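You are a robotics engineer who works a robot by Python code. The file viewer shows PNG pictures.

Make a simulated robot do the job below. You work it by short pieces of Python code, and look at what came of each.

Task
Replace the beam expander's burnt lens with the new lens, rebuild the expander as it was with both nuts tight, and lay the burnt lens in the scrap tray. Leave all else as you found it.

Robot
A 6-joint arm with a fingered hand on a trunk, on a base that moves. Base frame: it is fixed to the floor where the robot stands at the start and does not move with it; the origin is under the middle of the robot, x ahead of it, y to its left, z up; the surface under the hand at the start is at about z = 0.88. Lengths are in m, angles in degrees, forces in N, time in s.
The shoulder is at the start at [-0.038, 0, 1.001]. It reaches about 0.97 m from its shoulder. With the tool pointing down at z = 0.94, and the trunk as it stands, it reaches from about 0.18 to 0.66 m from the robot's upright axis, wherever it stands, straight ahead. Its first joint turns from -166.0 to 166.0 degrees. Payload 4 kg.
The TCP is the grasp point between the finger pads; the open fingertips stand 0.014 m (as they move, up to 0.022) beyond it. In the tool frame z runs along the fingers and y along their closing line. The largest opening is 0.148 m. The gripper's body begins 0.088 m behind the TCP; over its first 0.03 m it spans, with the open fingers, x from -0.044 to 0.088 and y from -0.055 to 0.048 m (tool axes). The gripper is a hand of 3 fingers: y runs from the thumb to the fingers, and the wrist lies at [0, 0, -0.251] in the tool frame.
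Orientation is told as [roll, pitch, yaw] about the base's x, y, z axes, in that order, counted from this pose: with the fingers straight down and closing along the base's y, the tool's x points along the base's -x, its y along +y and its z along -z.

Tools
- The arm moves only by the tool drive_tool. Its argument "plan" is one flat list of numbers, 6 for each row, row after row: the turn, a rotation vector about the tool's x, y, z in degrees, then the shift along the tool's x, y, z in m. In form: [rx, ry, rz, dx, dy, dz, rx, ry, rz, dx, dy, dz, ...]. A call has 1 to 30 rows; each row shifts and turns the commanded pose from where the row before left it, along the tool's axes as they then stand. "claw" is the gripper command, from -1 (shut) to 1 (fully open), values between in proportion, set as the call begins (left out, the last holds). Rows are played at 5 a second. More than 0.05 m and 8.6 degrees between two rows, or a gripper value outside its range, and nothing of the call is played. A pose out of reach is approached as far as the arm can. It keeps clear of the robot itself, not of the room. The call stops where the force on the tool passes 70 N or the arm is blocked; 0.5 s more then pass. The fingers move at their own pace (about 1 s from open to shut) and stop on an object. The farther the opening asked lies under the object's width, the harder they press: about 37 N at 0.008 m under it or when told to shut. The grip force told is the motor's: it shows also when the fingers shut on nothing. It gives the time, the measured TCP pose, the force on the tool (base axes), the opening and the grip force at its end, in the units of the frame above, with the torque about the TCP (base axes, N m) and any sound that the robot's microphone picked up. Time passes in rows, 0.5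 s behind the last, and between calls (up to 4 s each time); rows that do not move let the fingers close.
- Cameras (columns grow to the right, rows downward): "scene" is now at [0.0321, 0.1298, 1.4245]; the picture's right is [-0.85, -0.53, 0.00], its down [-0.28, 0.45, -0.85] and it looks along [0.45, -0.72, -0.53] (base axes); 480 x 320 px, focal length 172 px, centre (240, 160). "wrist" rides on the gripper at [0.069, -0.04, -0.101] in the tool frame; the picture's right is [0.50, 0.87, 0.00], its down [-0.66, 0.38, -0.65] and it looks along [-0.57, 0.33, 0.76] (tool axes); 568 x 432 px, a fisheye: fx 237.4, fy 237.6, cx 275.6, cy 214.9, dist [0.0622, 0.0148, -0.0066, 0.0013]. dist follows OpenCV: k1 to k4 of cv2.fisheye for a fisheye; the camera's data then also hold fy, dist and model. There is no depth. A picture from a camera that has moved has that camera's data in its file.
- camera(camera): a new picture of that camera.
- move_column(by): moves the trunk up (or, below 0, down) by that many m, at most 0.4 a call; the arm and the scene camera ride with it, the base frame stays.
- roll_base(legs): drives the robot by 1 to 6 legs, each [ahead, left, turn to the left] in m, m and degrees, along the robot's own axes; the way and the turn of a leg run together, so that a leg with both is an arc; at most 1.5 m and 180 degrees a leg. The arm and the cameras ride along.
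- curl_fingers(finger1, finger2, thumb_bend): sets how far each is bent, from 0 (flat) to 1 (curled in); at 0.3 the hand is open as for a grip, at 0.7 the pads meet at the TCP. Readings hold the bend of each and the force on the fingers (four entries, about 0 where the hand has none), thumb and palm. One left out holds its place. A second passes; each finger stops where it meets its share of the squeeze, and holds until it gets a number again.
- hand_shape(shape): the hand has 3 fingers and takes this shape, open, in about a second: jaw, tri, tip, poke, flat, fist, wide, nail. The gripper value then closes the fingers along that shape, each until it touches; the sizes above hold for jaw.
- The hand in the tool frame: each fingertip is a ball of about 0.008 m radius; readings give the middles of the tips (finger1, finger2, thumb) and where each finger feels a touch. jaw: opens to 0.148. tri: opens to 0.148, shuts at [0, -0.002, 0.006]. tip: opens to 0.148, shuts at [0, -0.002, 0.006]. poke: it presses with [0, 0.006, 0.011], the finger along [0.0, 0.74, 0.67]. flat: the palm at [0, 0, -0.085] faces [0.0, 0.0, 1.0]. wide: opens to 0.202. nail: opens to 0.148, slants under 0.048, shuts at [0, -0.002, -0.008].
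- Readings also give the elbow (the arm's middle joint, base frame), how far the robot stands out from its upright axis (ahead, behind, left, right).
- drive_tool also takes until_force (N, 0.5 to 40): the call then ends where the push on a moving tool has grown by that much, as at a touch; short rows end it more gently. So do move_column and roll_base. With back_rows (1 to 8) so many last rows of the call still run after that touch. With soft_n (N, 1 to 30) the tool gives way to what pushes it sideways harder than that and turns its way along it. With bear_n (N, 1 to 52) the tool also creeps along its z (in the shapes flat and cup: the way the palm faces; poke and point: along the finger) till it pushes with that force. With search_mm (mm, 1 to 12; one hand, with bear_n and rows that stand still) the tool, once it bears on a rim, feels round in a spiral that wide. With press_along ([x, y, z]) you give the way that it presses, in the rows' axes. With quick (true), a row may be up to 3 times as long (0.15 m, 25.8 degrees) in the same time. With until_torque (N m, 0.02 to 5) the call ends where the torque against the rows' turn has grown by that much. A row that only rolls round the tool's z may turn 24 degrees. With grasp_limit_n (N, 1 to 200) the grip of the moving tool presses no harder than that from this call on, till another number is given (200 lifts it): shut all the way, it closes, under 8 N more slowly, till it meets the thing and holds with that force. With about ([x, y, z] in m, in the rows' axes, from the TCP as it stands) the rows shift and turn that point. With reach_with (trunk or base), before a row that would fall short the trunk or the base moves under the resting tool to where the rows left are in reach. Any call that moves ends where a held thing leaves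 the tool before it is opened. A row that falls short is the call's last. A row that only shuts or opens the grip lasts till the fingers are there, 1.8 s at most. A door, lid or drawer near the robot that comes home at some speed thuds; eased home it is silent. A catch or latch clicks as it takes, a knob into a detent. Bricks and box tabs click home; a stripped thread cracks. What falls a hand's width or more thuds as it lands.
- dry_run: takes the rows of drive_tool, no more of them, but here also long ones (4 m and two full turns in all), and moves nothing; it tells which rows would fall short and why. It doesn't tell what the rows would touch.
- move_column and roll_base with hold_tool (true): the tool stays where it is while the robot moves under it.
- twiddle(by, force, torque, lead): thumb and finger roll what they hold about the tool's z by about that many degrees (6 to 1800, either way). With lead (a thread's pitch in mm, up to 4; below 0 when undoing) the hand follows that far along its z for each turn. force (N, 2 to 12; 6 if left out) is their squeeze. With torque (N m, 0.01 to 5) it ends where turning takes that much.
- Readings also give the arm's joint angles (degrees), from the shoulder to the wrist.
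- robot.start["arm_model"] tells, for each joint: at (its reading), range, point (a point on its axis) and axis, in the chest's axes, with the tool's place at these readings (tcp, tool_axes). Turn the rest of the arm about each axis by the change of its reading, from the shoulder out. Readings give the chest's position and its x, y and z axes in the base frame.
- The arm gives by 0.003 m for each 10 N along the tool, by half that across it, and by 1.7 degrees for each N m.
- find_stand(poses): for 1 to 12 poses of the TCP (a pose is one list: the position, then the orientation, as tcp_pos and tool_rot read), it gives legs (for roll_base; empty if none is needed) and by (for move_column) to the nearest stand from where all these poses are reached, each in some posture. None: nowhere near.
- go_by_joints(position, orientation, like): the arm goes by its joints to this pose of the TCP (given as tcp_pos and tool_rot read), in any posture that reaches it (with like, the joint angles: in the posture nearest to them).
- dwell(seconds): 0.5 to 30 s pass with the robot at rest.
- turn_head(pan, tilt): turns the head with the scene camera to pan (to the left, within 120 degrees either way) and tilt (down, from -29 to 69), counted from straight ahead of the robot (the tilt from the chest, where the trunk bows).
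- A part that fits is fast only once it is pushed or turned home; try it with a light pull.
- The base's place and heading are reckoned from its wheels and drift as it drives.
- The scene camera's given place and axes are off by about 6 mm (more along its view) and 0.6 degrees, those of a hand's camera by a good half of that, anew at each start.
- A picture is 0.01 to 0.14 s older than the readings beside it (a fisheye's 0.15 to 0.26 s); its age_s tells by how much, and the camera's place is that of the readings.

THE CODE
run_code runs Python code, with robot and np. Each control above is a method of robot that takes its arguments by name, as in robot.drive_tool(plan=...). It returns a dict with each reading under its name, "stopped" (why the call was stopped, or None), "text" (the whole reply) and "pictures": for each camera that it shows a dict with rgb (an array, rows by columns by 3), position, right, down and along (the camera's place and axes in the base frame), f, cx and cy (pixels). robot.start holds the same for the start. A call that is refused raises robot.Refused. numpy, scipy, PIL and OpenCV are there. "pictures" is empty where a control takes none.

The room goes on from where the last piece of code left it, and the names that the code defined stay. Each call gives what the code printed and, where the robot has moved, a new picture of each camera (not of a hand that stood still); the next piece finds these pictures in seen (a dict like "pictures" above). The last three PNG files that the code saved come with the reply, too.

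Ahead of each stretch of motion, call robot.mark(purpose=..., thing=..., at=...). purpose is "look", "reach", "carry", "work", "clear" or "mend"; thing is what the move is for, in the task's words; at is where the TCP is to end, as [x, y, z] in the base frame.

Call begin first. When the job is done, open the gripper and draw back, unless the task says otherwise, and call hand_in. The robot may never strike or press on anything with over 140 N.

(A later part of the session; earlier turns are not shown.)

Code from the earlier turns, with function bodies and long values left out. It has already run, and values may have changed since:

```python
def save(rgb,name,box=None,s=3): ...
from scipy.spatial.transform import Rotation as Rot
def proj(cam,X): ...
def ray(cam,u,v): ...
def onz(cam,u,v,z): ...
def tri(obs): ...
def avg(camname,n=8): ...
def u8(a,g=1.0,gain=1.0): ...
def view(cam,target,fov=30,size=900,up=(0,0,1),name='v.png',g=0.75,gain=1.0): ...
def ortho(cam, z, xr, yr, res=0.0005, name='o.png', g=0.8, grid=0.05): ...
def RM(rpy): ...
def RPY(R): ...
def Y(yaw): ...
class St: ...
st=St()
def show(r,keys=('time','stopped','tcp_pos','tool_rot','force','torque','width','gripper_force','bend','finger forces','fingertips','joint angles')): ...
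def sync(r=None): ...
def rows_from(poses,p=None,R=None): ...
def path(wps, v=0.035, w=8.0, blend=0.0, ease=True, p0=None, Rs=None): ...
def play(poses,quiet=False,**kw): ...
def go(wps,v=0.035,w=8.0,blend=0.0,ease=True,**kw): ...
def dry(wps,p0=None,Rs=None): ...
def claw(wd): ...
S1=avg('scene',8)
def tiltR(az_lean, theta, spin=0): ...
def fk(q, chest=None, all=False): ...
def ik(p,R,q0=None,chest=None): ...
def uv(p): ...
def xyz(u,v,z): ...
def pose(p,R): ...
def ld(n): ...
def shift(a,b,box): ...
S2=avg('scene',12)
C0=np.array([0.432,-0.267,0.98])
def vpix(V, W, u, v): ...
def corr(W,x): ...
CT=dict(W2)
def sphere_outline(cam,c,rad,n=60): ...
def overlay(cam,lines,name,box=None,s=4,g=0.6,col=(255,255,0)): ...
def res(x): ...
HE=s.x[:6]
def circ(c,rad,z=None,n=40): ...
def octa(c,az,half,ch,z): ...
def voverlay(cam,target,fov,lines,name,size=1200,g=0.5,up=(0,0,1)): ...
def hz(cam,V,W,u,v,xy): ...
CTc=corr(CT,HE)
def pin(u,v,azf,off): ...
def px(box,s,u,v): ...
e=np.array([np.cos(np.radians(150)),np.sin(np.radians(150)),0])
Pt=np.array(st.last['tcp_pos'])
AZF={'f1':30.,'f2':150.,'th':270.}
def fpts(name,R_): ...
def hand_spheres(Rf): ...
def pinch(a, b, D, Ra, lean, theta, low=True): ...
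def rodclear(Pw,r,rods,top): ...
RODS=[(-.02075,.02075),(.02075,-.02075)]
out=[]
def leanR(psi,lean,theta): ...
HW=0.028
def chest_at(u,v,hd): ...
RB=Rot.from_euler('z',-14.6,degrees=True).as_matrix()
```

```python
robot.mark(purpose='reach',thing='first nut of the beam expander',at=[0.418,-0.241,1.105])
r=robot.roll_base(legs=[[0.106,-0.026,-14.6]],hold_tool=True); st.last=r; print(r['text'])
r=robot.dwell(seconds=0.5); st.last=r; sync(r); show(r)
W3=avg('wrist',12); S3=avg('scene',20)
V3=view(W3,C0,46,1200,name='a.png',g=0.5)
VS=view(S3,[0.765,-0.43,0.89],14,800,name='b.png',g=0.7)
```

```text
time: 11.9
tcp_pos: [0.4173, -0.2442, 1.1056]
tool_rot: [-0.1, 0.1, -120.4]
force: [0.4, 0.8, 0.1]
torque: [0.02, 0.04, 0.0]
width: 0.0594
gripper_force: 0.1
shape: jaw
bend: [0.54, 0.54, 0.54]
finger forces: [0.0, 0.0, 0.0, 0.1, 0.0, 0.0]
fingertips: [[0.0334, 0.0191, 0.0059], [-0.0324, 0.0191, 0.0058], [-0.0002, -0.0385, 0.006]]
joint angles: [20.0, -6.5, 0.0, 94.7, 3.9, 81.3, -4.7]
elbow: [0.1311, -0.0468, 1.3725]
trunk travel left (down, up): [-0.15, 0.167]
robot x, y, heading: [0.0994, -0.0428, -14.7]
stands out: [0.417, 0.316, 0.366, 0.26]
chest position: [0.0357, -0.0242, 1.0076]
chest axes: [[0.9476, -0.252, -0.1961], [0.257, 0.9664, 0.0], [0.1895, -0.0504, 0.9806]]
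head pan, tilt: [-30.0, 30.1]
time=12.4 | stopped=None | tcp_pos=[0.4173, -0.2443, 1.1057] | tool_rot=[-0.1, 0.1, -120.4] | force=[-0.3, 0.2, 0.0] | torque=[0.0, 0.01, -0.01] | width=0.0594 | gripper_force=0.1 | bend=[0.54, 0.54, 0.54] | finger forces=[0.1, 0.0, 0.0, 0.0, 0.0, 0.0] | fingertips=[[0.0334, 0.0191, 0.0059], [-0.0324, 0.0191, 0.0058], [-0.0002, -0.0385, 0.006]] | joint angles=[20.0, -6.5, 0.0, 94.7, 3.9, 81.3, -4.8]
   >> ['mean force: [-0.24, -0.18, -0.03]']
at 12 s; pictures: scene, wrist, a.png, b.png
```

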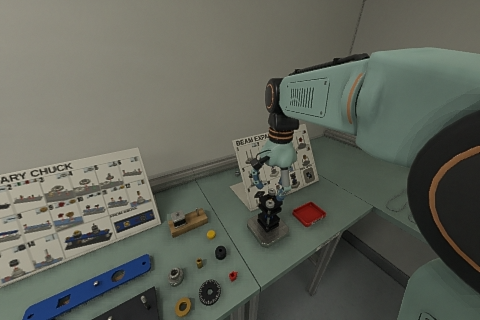

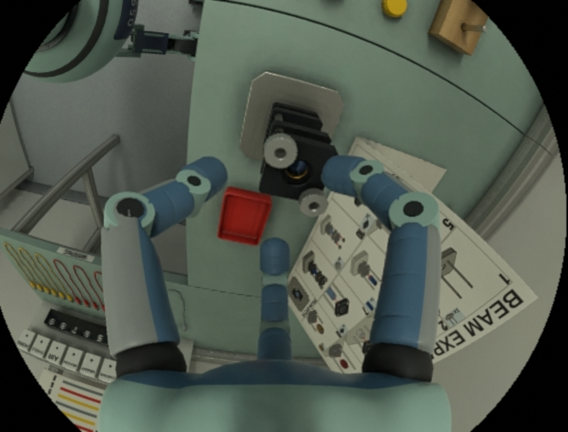

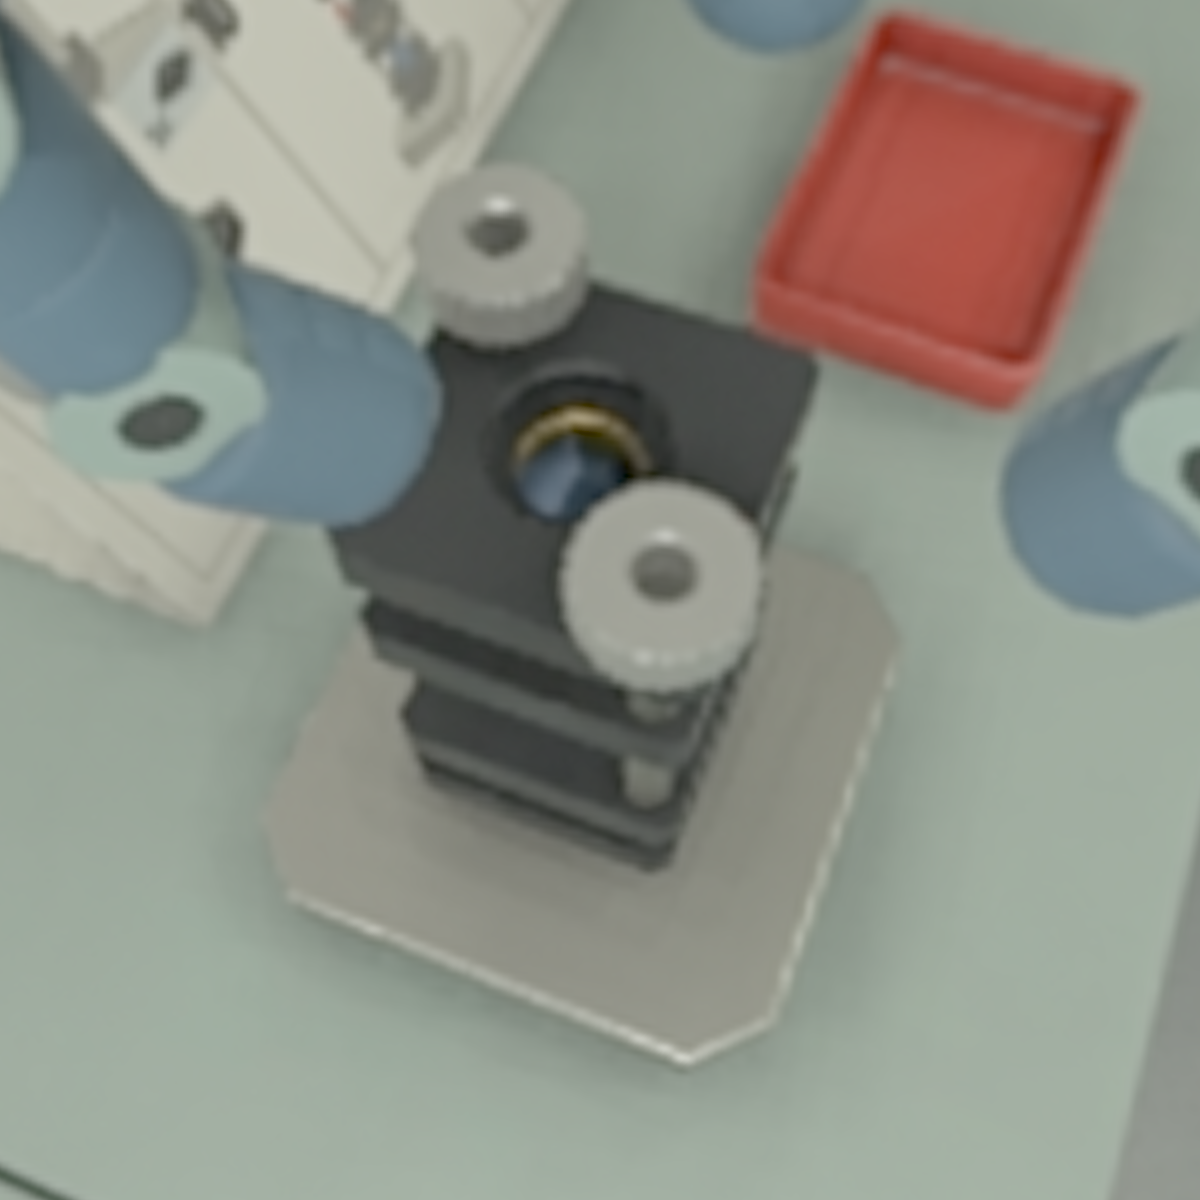

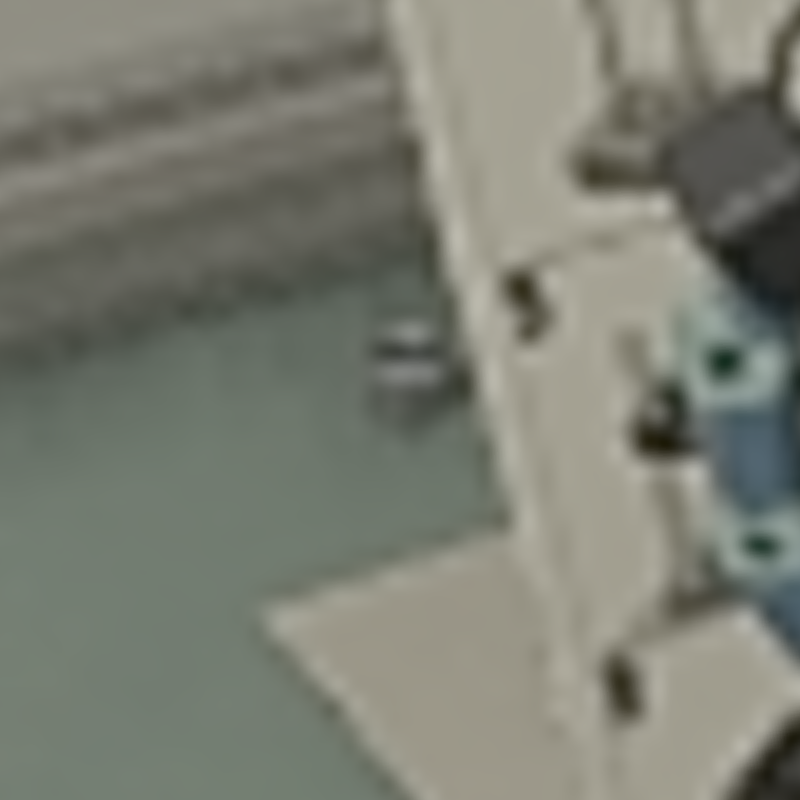

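```python
W3c=corr(W3,HE)
nA=onz(W3c,*vpix(V3,W3,663,572),1.0435); nB=onz(W3c,*vpix(V3,W3,496,232),1.0437); print(nA,nB)
print('base corners',[np.round(onz(W3c,*vpix(V3,W3,u,v),0.9055),4) for u,v in ((686,1058),(773,1019),(290,893),(897,637))])
print('lens',onz(S3,*vpix(VS,S3,408,352),0.897))
LOG=[('W3',W3,st.last)]
def snap(tag,n=10,scene=False,wait=True):
    if wait: r=robot.dwell(seconds=0.5); st.last=r
    W=avg('wrist',n); LOG.append((tag,W,st.last)); W['cmd']=(st.p.copy(),st.R.copy()); W['rd']=st.last
    return W
robot.mark(purpose='reach',thing='first nut of the beam expander',at=[float(nA[0]),float(nA[1]),1.045])
r=robot.hand_shape(shape='tip'); st.last=r; show(r)
r=go([([nA[0],nA[1],1.066],Y(-120))],v=0.012,claw=claw(0.038))
W4=snap('W4'); show(st.last)
V4=view(W4,nA,60,1100,name='a.png',g=0.6)
```

```text
[ 0.42234712 -0.23961057  1.0435    ] [ 0.45265879 -0.29050583  1.0437    ]
base corners [array([ 0.4074, -0.1968,  0.9055]), array([ 0.3904, -0.2069,  0.9055]), array([ 0.4955, -0.2192,  0.9055]), array([ 0.3692, -0.2964,  0.9055])]
lens [ 0.77394471 -0.44165122  0.897     ]
time=13.3 | stopped=None | tcp_pos=[0.4173, -0.2442, 1.1057] | tool_rot=[-0.1, 0.1, -120.4] | force=[0.3, -0.4, -0.3] | torque=[-0.03, 0.02, -0.03] | width=0.1406 | gripper_force=0.1 | bend=[0.31, 0.31, 0.32] | finger forces=[0.0, 0.0, 0.0, 0.1, 0.0, 0.1] | fingertips=[[0.0698, 0.04, 0.0058], [-0.0702, 0.0402, 0.0058], [-0.0007, -0.0825, 0.0057]] | joint angles=[20.0, -6.5, 0.0, 94.7, 3.9, 81.3, -4.8]
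time=14.9 | stopped=None | tcp_pos=[0.4231, -0.2391, 1.064] | tool_rot=[-0.2, 0.1, -119.9] | force=[-0.6, -0.5, -0.2] | torque=[-0.03, -0.01, -0.01] | width=0.0634 | gripper_force=0.0 | bend=[0.56, 0.56, 0.5] | finger forces=[0.1, 0.0, 0.1, 0.1, 0.0, 0.1] | fingertips=[[0.0296, 0.017, 0.0061], [-0.0281, 0.0172, 0.0064], [-0.0003, -0.0462, 0.0056]] | joint angles=[18.3, -5.4, 0.0, 100.0, 3.6, 74.8, -3.9]
   >> ["joints allow a turn about the tool's z of: [170.0, -160.0]"]
   cmd-meas mm [-0.8 -0.5  2. ] deg [-0.19 -0.12 -0.1 ]
time=15.6 | stopped=None | tcp_pos=[0.4231, -0.2392, 1.0643] | tool_rot=[-0.1, 0.1, -119.9] | force=[0.1, -0.7, -0.2] | torque=[0.02, 0.0, 0.0] | width=0.0366 | gripper_force=0.1 | bend=[0.62, 0.62, 0.59] | finger forces=[0.0, 0.1, 0.1, 0.0, 0.0, 0.0] | fingertips=[[0.0193, 0.0118, 0.0049], [-0.0199, 0.0124, 0.0049], [0.0002, -0.0265, 0.0061]] | joint angles=[18.3, -5.4, 0.0, 100.0, 3.7, 74.9, -4.0]
   >> ['mean force: [-0.09, 0.13, -0.09]']
at 16 s; pictures: scene, wrist, a.png
```

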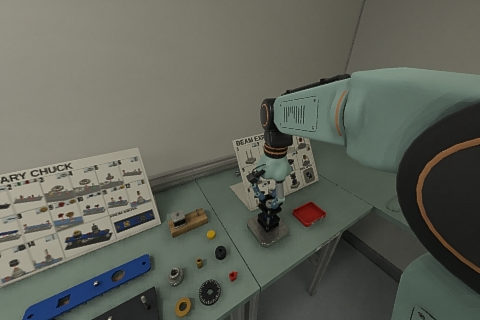

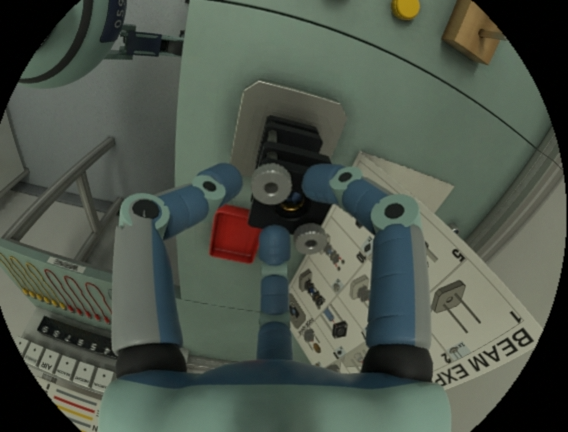

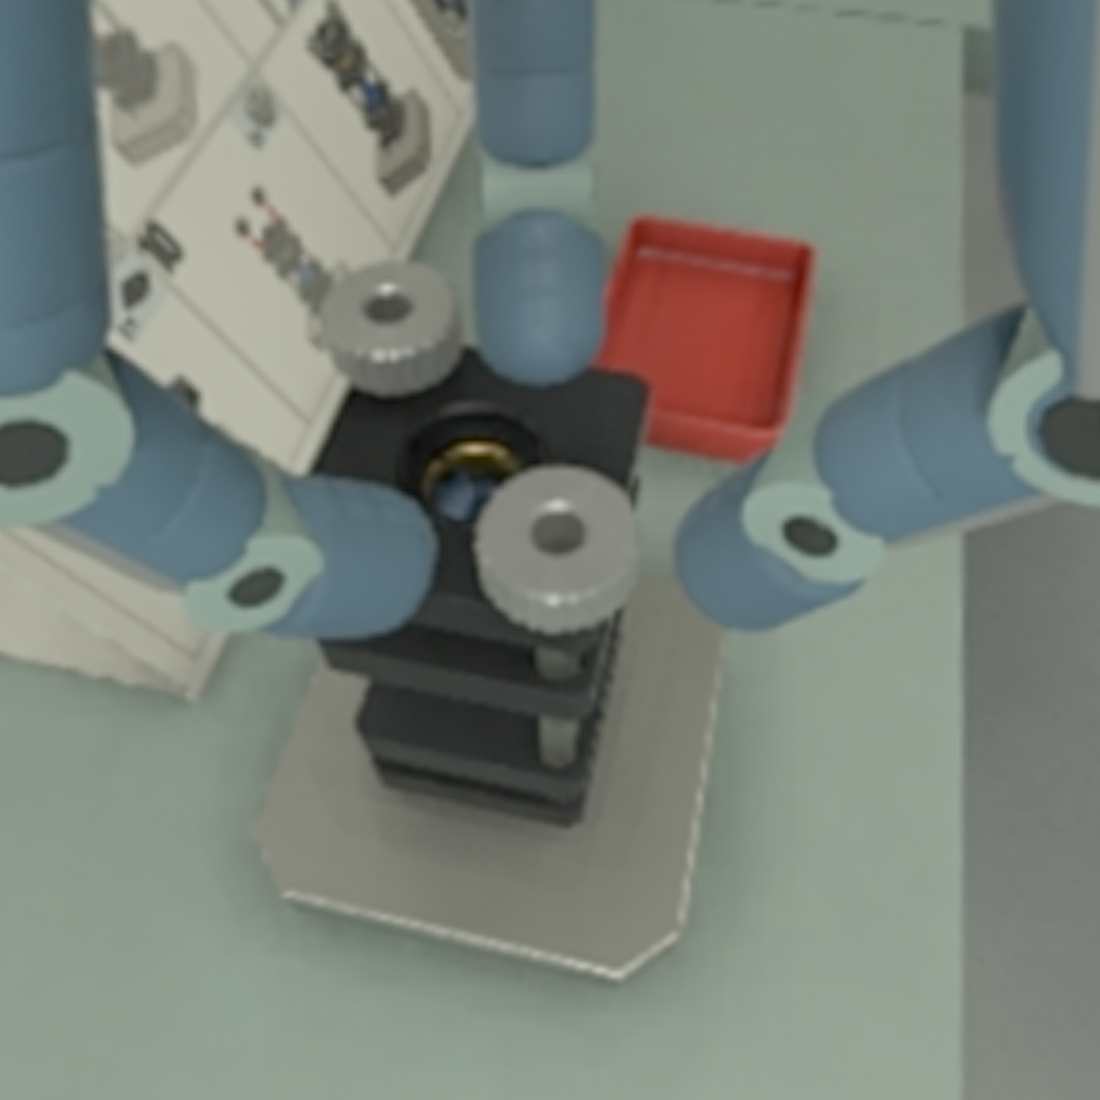

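```python
W4c=corr(W4,HE)
print(W4['position'], RM(st.last['tool_rot']).T@(W4['position']-np.array(st.last['tcp_pos'])))
for z in (1.0415,1.0435,1.0455):
    print(z,onz(W4c,*vpix(V4,W4,558,532),z),onz(W4c,*vpix(V4,W4,387,306),z),onz(W3c,*vpix(V3,W3,663,572),z),onz(W3c,*vpix(V3,W3,496,232),z))
print([np.round(onz(W4c,*vpix(V4,W4,u,v),0.9055),4) for u,v in ((621,976),(679,934),(285,893))])
c=dict(CTc); c['rgb']=W4['rgb']
overlay(c,[sphere_outline(c,t,0.008) for t in st.last['fingertips']]+[np.array([[0,0,z] for z in np.arange(0,0.05,0.002)])],'a.png',(190,140,370,300),7)
```

```text
[ 0.4242 -0.1602  1.1656] [ 0.06920988 -0.03860348 -0.10111214]
1.0415 [ 0.42254609 -0.2411997   1.0415    ] [ 0.45318311 -0.29278526  1.0415    ] [ 0.42238481 -0.24057002  1.0415    ] [ 0.45310612 -0.29224389  1.0415    ]
1.0435 [ 0.42259045 -0.23986268  1.0435    ] [ 0.45273821 -0.29062443  1.0435    ] [ 0.42234712 -0.23961057  1.0435    ] [ 0.45269946 -0.29066383  1.0435    ]
1.0455 [ 0.42263481 -0.23852566  1.0455    ] [ 0.4522933 -0.2884636  1.0455   ] [ 0.42230943 -0.23865112  1.0455    ] [ 0.4522928  -0.28908377  1.0455    ]
[array([ 0.4072, -0.1966,  0.9055]), array([ 0.3915, -0.2063,  0.9055]), array([ 0.4948, -0.2188,  0.9055])]
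at 16 s; pictures: a.png
```

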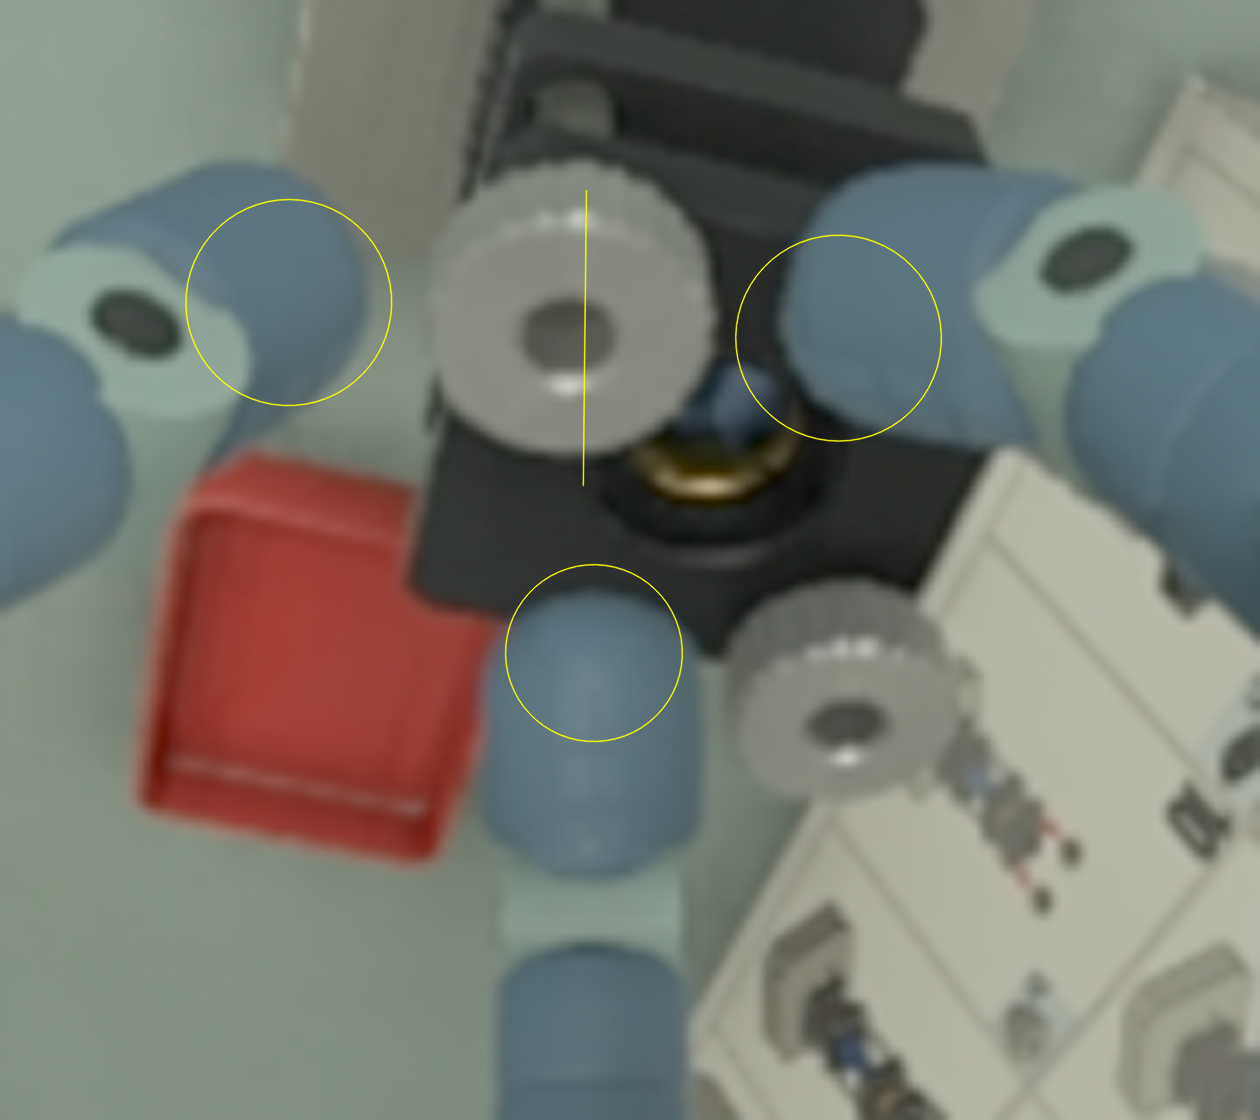

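```python
NA=np.array([0.4225,-0.2397,1.0435]); NB=np.array([0.4527,-0.2906,1.0435])
r=go([([NA[0]-0.0003,NA[1]-0.0002,1.046],Y(-120))],v=0.01,until_force=4)
W5=snap('W5'); show(st.last)
V5=view(W5,NA,60,1100,name='a.png',g=0.6)
if not r['stopped']:
    robot.mark(purpose='work',thing='first nut of the beam expander',at=[float(NA[0]),float(NA[1]),1.046])
    r=robot.twiddle(by=-120,lead=-1,force=8); st.last=r; sync(r); print(r['text'])
```

```text
time=17.0 | stopped=None | tcp_pos=[0.4232, -0.242, 1.0443] | tool_rot=[-0.1, 0.1, -119.9] | force=[0.1, -0.1, 0.5] | torque=[0.02, 0.01, 0.01] | width=0.0369 | gripper_force=0.2 | bend=[0.6, 0.6, 0.59] | finger forces=[0.0, 0.1, 0.1, 0.1, 0.0, 0.0] | fingertips=[[0.023, 0.0133, 0.0063], [-0.0222, 0.0133, 0.0065], [0.0002, -0.0265, 0.0061]] | joint angles=[18.3, -4.9, 0.0, 102.6, 3.7, 71.7, -4.2]
   >> ["joints allow a turn about the tool's z of: [170.0, -160.0]"]
   cmd-meas mm [-1.   2.1  1.7] deg [-0.14 -0.04 -0.1 ]
time=17.6 | stopped=None | tcp_pos=[0.4232, -0.242, 1.0441] | tool_rot=[-0.1, 0.1, -119.9] | force=[0.3, -0.4, 0.8] | torque=[-0.01, 0.0, 0.01] | width=0.0369 | gripper_force=0.0 | bend=[0.6, 0.6, 0.59] | finger forces=[0.1, 0.1, 0.0, 0.0, 0.0, 0.1] | fingertips=[[0.023, 0.0133, 0.0063], [-0.0222, 0.0133, 0.0065], [0.0002, -0.0265, 0.0061]] | joint angles=[18.3, -4.9, 0.0, 102.6, 3.7, 71.7, -4.2]
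   >> ['mean force: [-0.11, -0.14, -0.07]']
time: 35.8
tcp_pos: [0.4263, -0.2389, 1.0446]
tool_rot: [-0.1, -0.1, -30.5]
force: [0.0, -0.5, -0.3]
mean force: [-0.19, -0.03, -0.18]
torque: [0.01, -0.01, 0.0]
width: 0.0307
gripper_force: 0.1
shape: tip
bend: [0.62, 0.63, 0.61]
finger forces: [0.1, 0.1, 0.0, 0.1, 0.5, 0.0]
fingertips: [[0.0185, 0.0131, 0.0059], [-0.0186, 0.0095, 0.0061], [-0.0003, -0.0235, 0.0063]]
touch: [-, -, [0.0008, -0.0162, 0.0061]]
joint angles: [17.6, -5.0, 0.0, 102.6, 3.5, 71.4, -92.8]
elbow: [0.1408, -0.052, 1.3687]
trunk travel left (down, up): [-0.15, 0.167]
robot x, y, heading: [0.0995, -0.0429, -14.7]
stands out: [0.429, 0.316, 0.366, 0.26]
chest position: [0.0357, -0.0243, 1.0076]
chest axes: [[0.9476, -0.2521, -0.196], [0.2571, 0.9664, 0.0001], [0.1894, -0.0505, 0.9806]]
head pan, tilt: [-30.0, 30.1]
fingers rolled: -120.0
strokes: 3
at 36 s; pictures: scene, wrist, a.png
```

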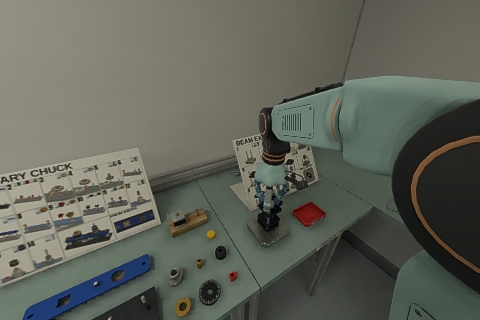

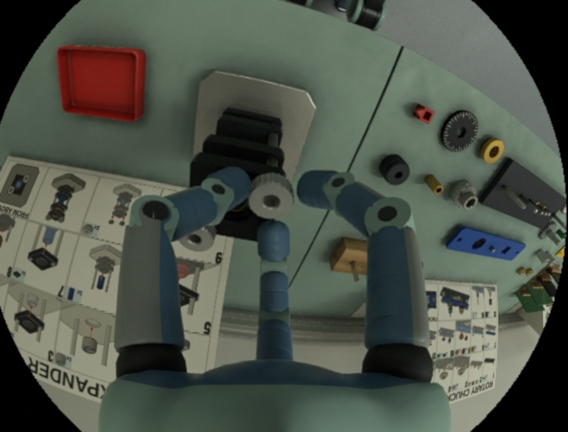

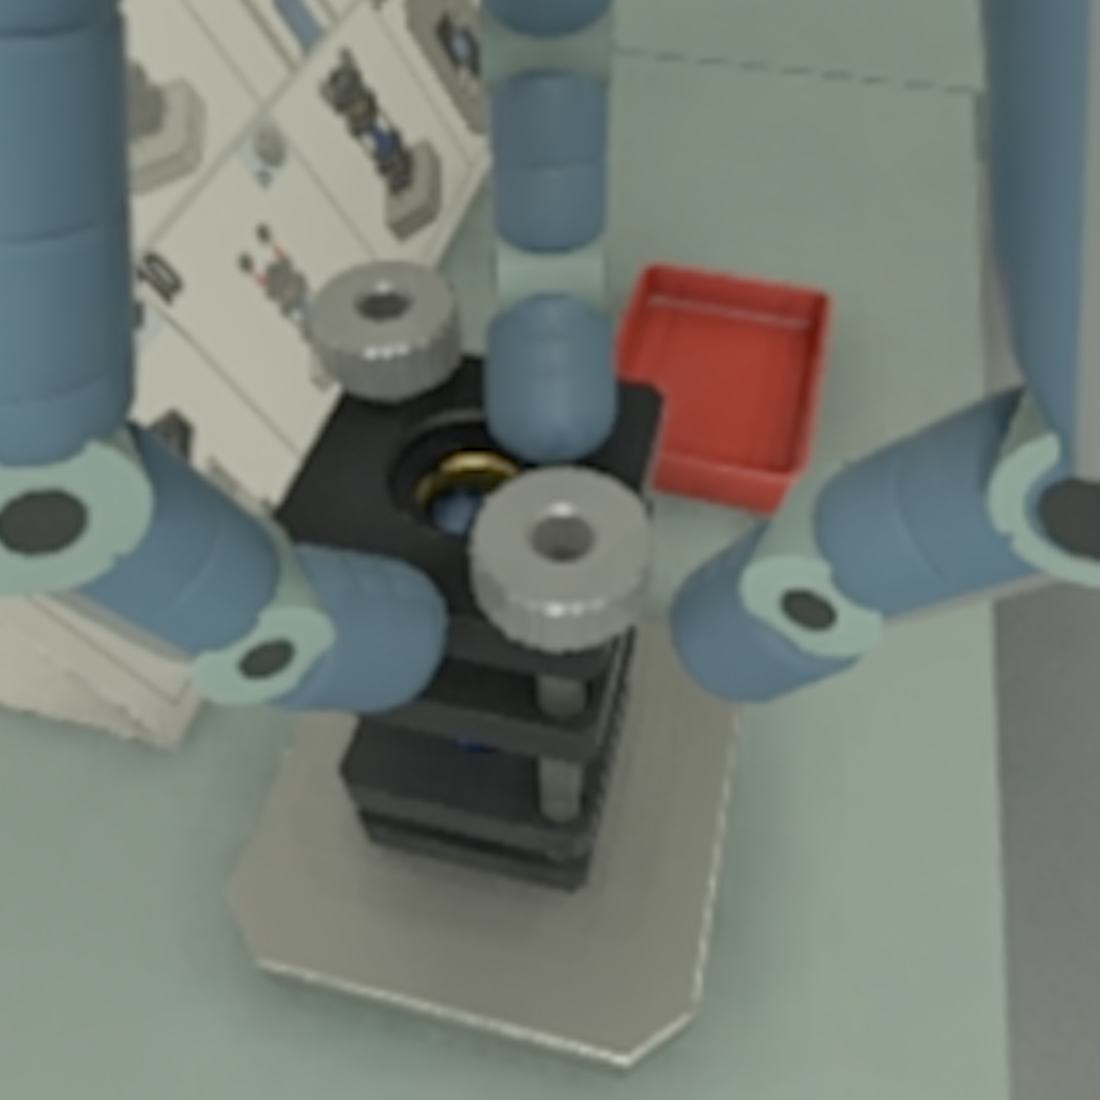

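```python
W6=snap('W6'); show(st.last)
W5c=corr(W5,HE); W6c=corr(W6,HE)
print('W5',onz(W5c,*vpix(V5,W5,561,537),1.0435),onz(W5c,*vpix(V5,W5,382,305),1.0435),[np.round(onz(W5c,*vpix(V5,W5,u,v),0.9055),4) for u,v in ((626,1062),(694,1015),(260,963))])
def expander_lines(NA,NB,zs=(1.027,.998,.950,.926),nuts=True):
    C=(NA+NB)/2; d=NB-NA; az=np.degrees(np.arctan2(d[1],d[0]))+45
    L=[octa(C,az,0.0275,0.002,z) for z in zs]+[octa(C,az,0.059,0.0135,0.9055)]
    if nuts: L+=[circ(NA,0.0125),circ(NB,0.0125),circ(NA,0.003),circ(NB,0.003)]
    return L
V6=voverlay(W6c,NA-[0,0,.02],70,expander_lines(NA,NB),'a.png',1300,g=0.6)
voverlay(W5c,NA-[0,0,.02],70,expander_lines(NA,NB),'b.png',1300,g=0.6)
view(W5,[0.77,-0.44,0.89],20,800,name='c.png');
```

```text
time=36.3 | stopped=None | tcp_pos=[0.4262, -0.2389, 1.0447] | tool_rot=[-0.1, -0.1, -30.5] | force=[-0.1, -0.7, -1.1] | torque=[0.0, -0.02, 0.01] | width=0.0291 | gripper_force=0.1 | bend=[0.62, 0.63, 0.62] | finger forces=[0.0, 0.1, 0.0, 0.1, 0.9, 0.0] | fingertips=[[0.0185, 0.0131, 0.0059], [-0.0186, 0.0095, 0.0061], [-0.0006, -0.0232, 0.0061]] | joint angles=[17.6, -5.0, 0.0, 102.6, 3.5, 71.4, -92.8]
   >> ['mean force: [-0.12, -0.45, -0.31]', 'touch: [-, -, [-0.0001, -0.0156, 0.0055]]']
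W5 [ 0.42249097 -0.23908924  1.0435    ] [ 0.45220789 -0.28938287  1.0435    ] [array([ 0.4075, -0.1967,  0.9055]), array([ 0.3912, -0.2063,  0.9055]), array([ 0.4939, -0.2184,  0.9055])]
at 36 s; pictures: scene, wrist, a.png, b.png, c.png
```

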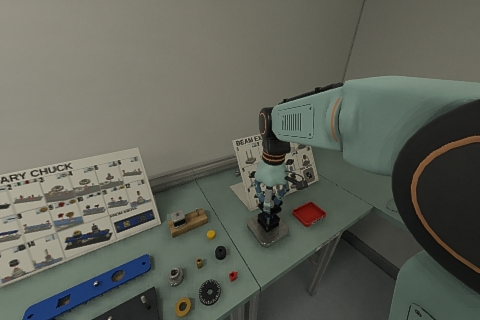

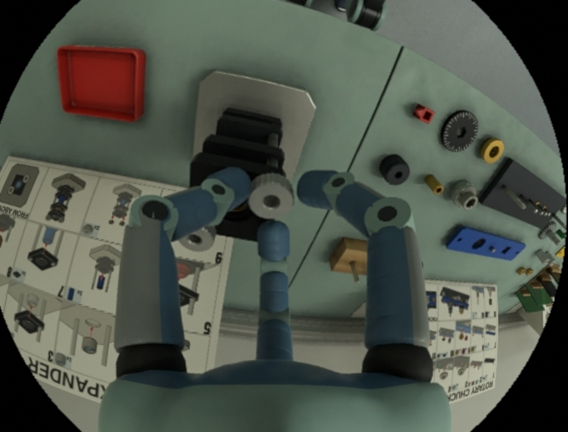

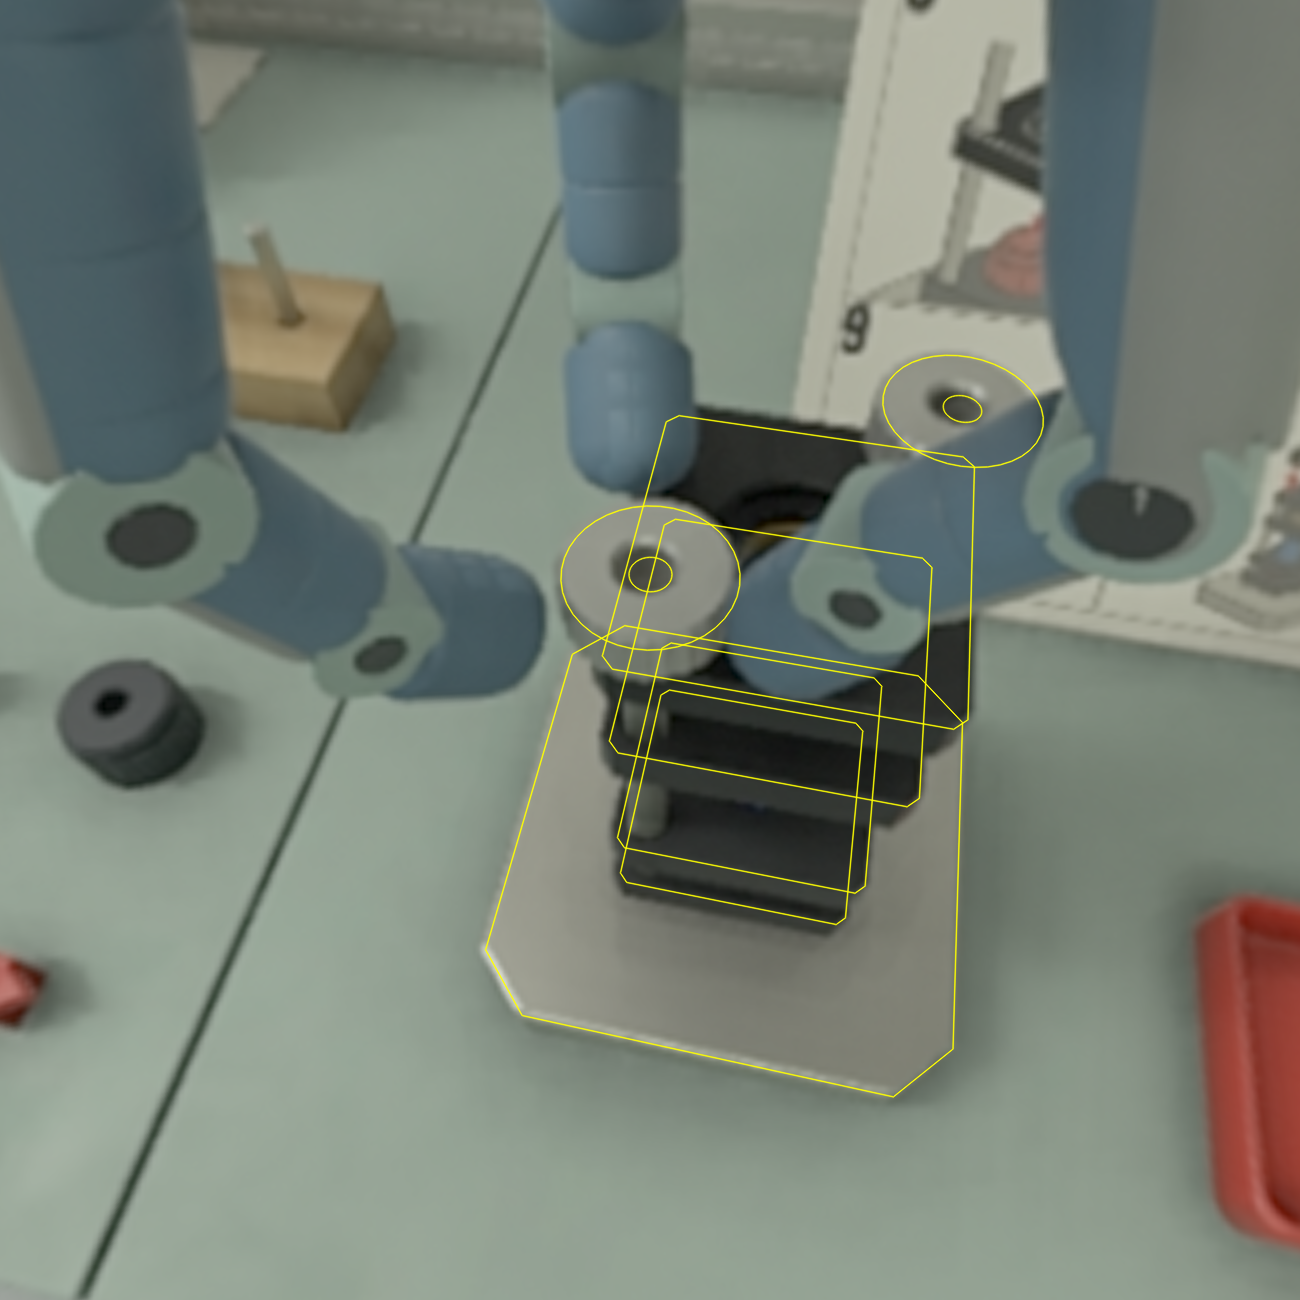

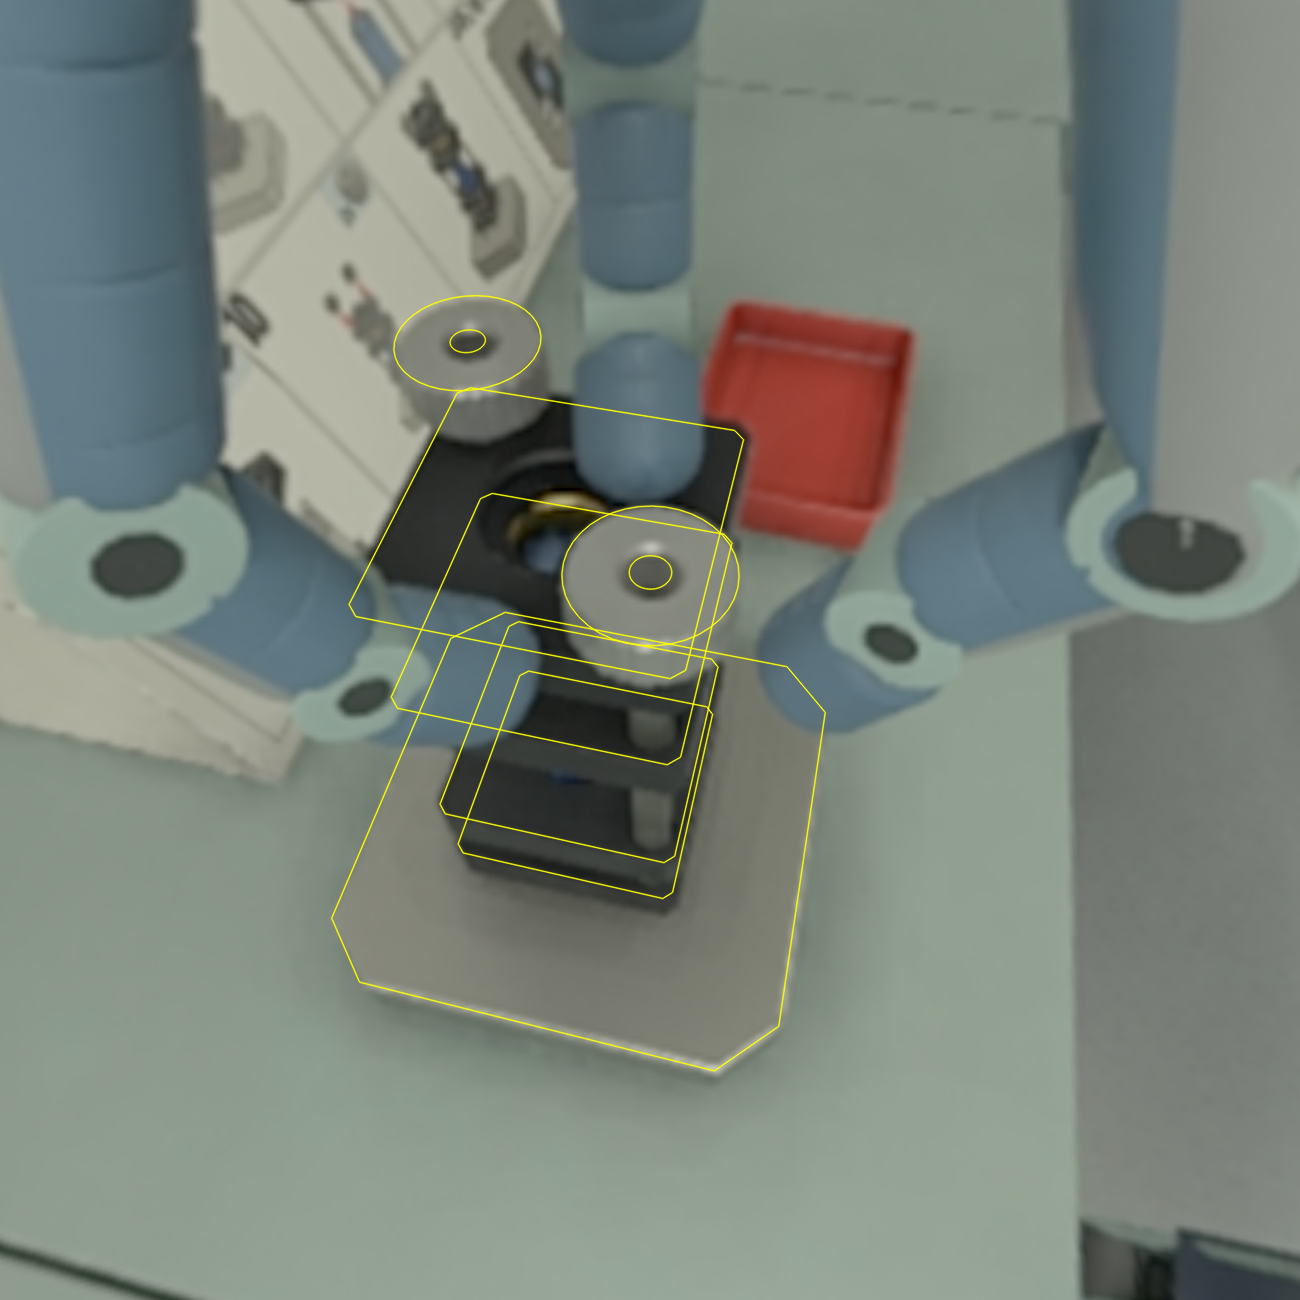

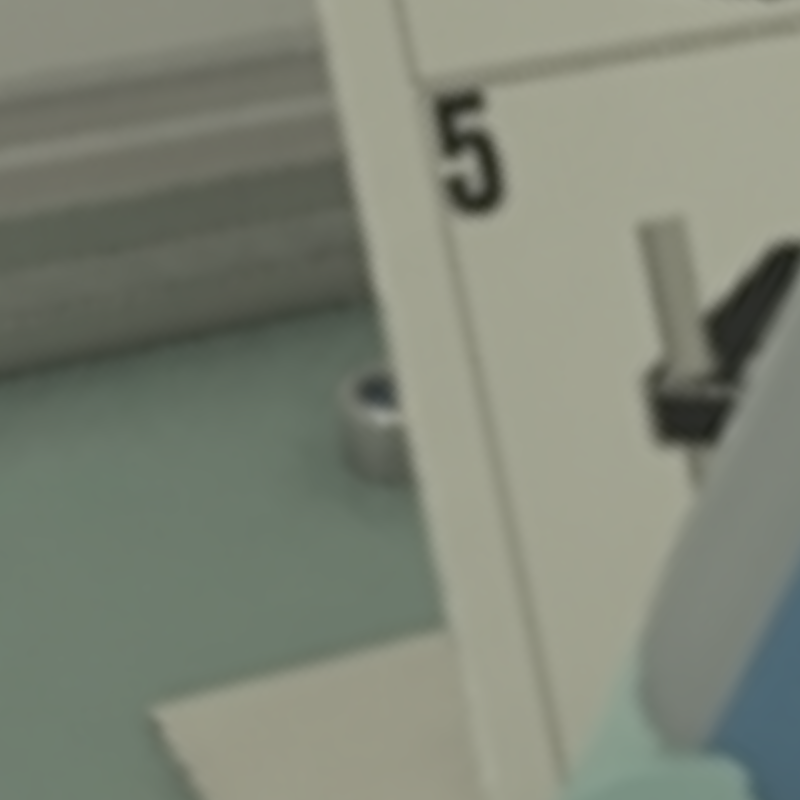

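```python
for tag,W,rd in LOG:
    Rt=RM(rd['tool_rot']); Rc=np.array([W['right'],W['down'],W['along']]).T; Rct=np.array([CT['right'],CT['down'],CT['along']]).T
    Rt_c=Rc@Rct.T; p_c=W['position']-Rt_c@CT['position']
    pf,Rf=fk(rd['joint angles'],(np.array(rd['chest position']),np.array(rd['chest axes']).T))
    print(tag,'tcp',rd['tcp_pos'],'from cam',np.round(p_c,4),'cmd',np.round(W['cmd'][0],4) if 'cmd' in W else None,'fk',np.round(pf,4),'rot',rd['tool_rot'],np.round(RPY(Rt_c),2))
print(st.last['text'])
```

```text
W3 tcp [0.4173, -0.2443, 1.1057] from cam [ 0.4174 -0.2435  1.106 ] cmd None fk [ 0.4169 -0.2455  1.1053] rot [-0.1, 0.1, -120.4] [-7.0000e-02 -1.3000e-01 -1.2033e+02]
W4 tcp [0.4231, -0.2392, 1.0643] from cam [ 0.4241 -0.2399  1.0644] cmd [ 0.4223 -0.2396  1.066 ] fk [ 0.4234 -0.2406  1.0648] rot [-0.1, 0.1, -119.9] [-2.2000e-01  5.0000e-02 -1.1984e+02]
W5 tcp [0.4232, -0.242, 1.0441] from cam [ 0.4231 -0.2408  1.0445] cmd [ 0.4222 -0.2399  1.046 ] fk [ 0.4229 -0.2419  1.0457] rot [-0.1, 0.1, -119.9] [-9.0000e-02 -7.0000e-02 -1.1983e+02]
W6 tcp [0.4262, -0.2389, 1.0447] from cam [ 0.4274 -0.2379  1.0455] cmd [ 0.4263 -0.2389  1.0446] fk [ 0.4259 -0.2392  1.0462] rot [-0.1, -0.1, -30.5] [ -0.08  -0.06 -30.48]
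time: 36.3
tcp_pos: [0.4262, -0.2389, 1.0447]
tool_rot: [-0.1, -0.1, -30.5]
force: [-0.1, -0.7, -1.1]
mean force: [-0.12, -0.45, -0.31]
torque: [0.0, -0.02, 0.01]
width: 0.0291
gripper_force: 0.1
shape: tip
bend: [0.62, 0.63, 0.62]
finger forces: [0.0, 0.1, 0.0, 0.1, 0.9, 0.0]
fingertips: [[0.0185, 0.0131, 0.0059], [-0.0186, 0.0095, 0.0061], [-0.0006, -0.0232, 0.0061]]
touch: [-, -, [-0.0001, -0.0156, 0.0055]]
joint angles: [17.6, -5.0, 0.0, 102.6, 3.5, 71.4, -92.8]
elbow: [0.1408, -0.052, 1.3687]
trunk travel left (down, up): [-0.15, 0.167]
robot x, y, heading: [0.0995, -0.0429, -14.7]
stands out: [0.429, 0.316, 0.366, 0.26]
chest position: [0.0357, -0.0243, 1.0076]
chest axes: [[0.9476, -0.2521, -0.196], [0.2571, 0.9664, 0.0001], [0.1894, -0.0505, 0.9806]]
head pan, tilt: [-30.0, 30.1]
at 36 s; pictures: none, as the robot has not moved
```

```python
def roll_poses(p1,yaw0,yaw1,w=23.5,front=None):
    d=yaw1-yaw0; n=int(np.ceil(abs(d)/w+1)); wts=np.ones(n); wts[0]=wts[-1]=.5; f=np.cumsum(wts)/wts.sum()
    g=f if front is None else np.minimum(1,np.arange(1,n+1)/front)
    return [(st.p+(np.asarray(p1)-st.p)*b,Y(yaw0+d*a)) for a,b in zip(f,g)]
def still(n): return [(st.p.copy(),st.R.copy())]*n
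def est(W=None):
    rd=st.last; pf,Rf=fk(rd['joint angles'],(np.array(rd['chest position']),np.array(rd['chest axes']).T)); L=[np.array(rd['tcp_pos'])]
    if W is not None:
        Rc=np.array([W['right'],W['down'],W['along']]).T; Rct=np.array([CT['right'],CT['down'],CT['along']]).T
        L.append(W['position']-Rc@Rct.T@CT['position'])
    return np.mean(L,0)
st.p=np.array([0.4266,-0.2386,1.0453]); st.R=Y(-30.5)
robot.mark(purpose='work',thing='first nut of the beam expander',at=[float(NA[0]),float(NA[1]),1.0455])
G=np.array([NA[0],NA[1],1.0455])
r=play([(st.p+(G-st.p)*.5,st.R),(G,st.R)]+[(G,a[1]) for a in roll_poses(G,-30.5,-282)],claw=claw(0.036))
W7=snap('W7'); show(st.last); print(est(W7))
V7=voverlay(corr(W7,HE),NA-[0,0,.02],70,expander_lines(NA,NB),'a.png',1300,g=0.6)
```

```text
time=39.5 | stopped=None | tcp_pos=[0.4222, -0.2398, 1.0476] | tool_rot=[0.0, 0.0, 78.1] | force=[-0.3, 0.7, 0.1] | torque=[0.01, -0.02, -0.01] | width=0.0381 | gripper_force=0.1 | bend=[0.6, 0.6, 0.6] | finger forces=[0.1, 0.0, 0.0, 0.2, 0.1, 0.0] | fingertips=[[0.0223, 0.0129, 0.0063], [-0.0223, 0.0129, 0.0064], [0.0001, -0.0255, 0.0042]] | joint angles=[18.1, -5.3, 0.0, 102.9, 3.6, 71.6, 158.0]
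   >> ["joints allow a turn about the tool's z of: [10.0, -330.0]"]
   cmd-meas mm [ 0.3  0.1 -2.1] deg [ 0.   0.  -0.1]
time=40.0 | stopped=None | tcp_pos=[0.4222, -0.2398, 1.0476] | tool_rot=[0.0, 0.0, 78.2] | force=[0.7, -0.5, -0.2] | torque=[-0.04, 0.01, 0.01] | width=0.0381 | gripper_force=0.1 | bend=[0.6, 0.6, 0.6] | finger forces=[0.0, 0.1, 0.0, 0.0, 0.1, 0.0] | fingertips=[[0.0223, 0.0129, 0.0063], [-0.0223, 0.0129, 0.0064], [0.0001, -0.0255, 0.0042]] | joint angles=[18.1, -5.3, 0.0, 103.0, 3.6, 71.6, 157.9]
   >> ['mean force: [-0.07, 0.03, -0.18]']
[ 0.42225602 -0.23935869  1.0463059 ]
at 40 s; pictures: scene, wrist, a.png
```

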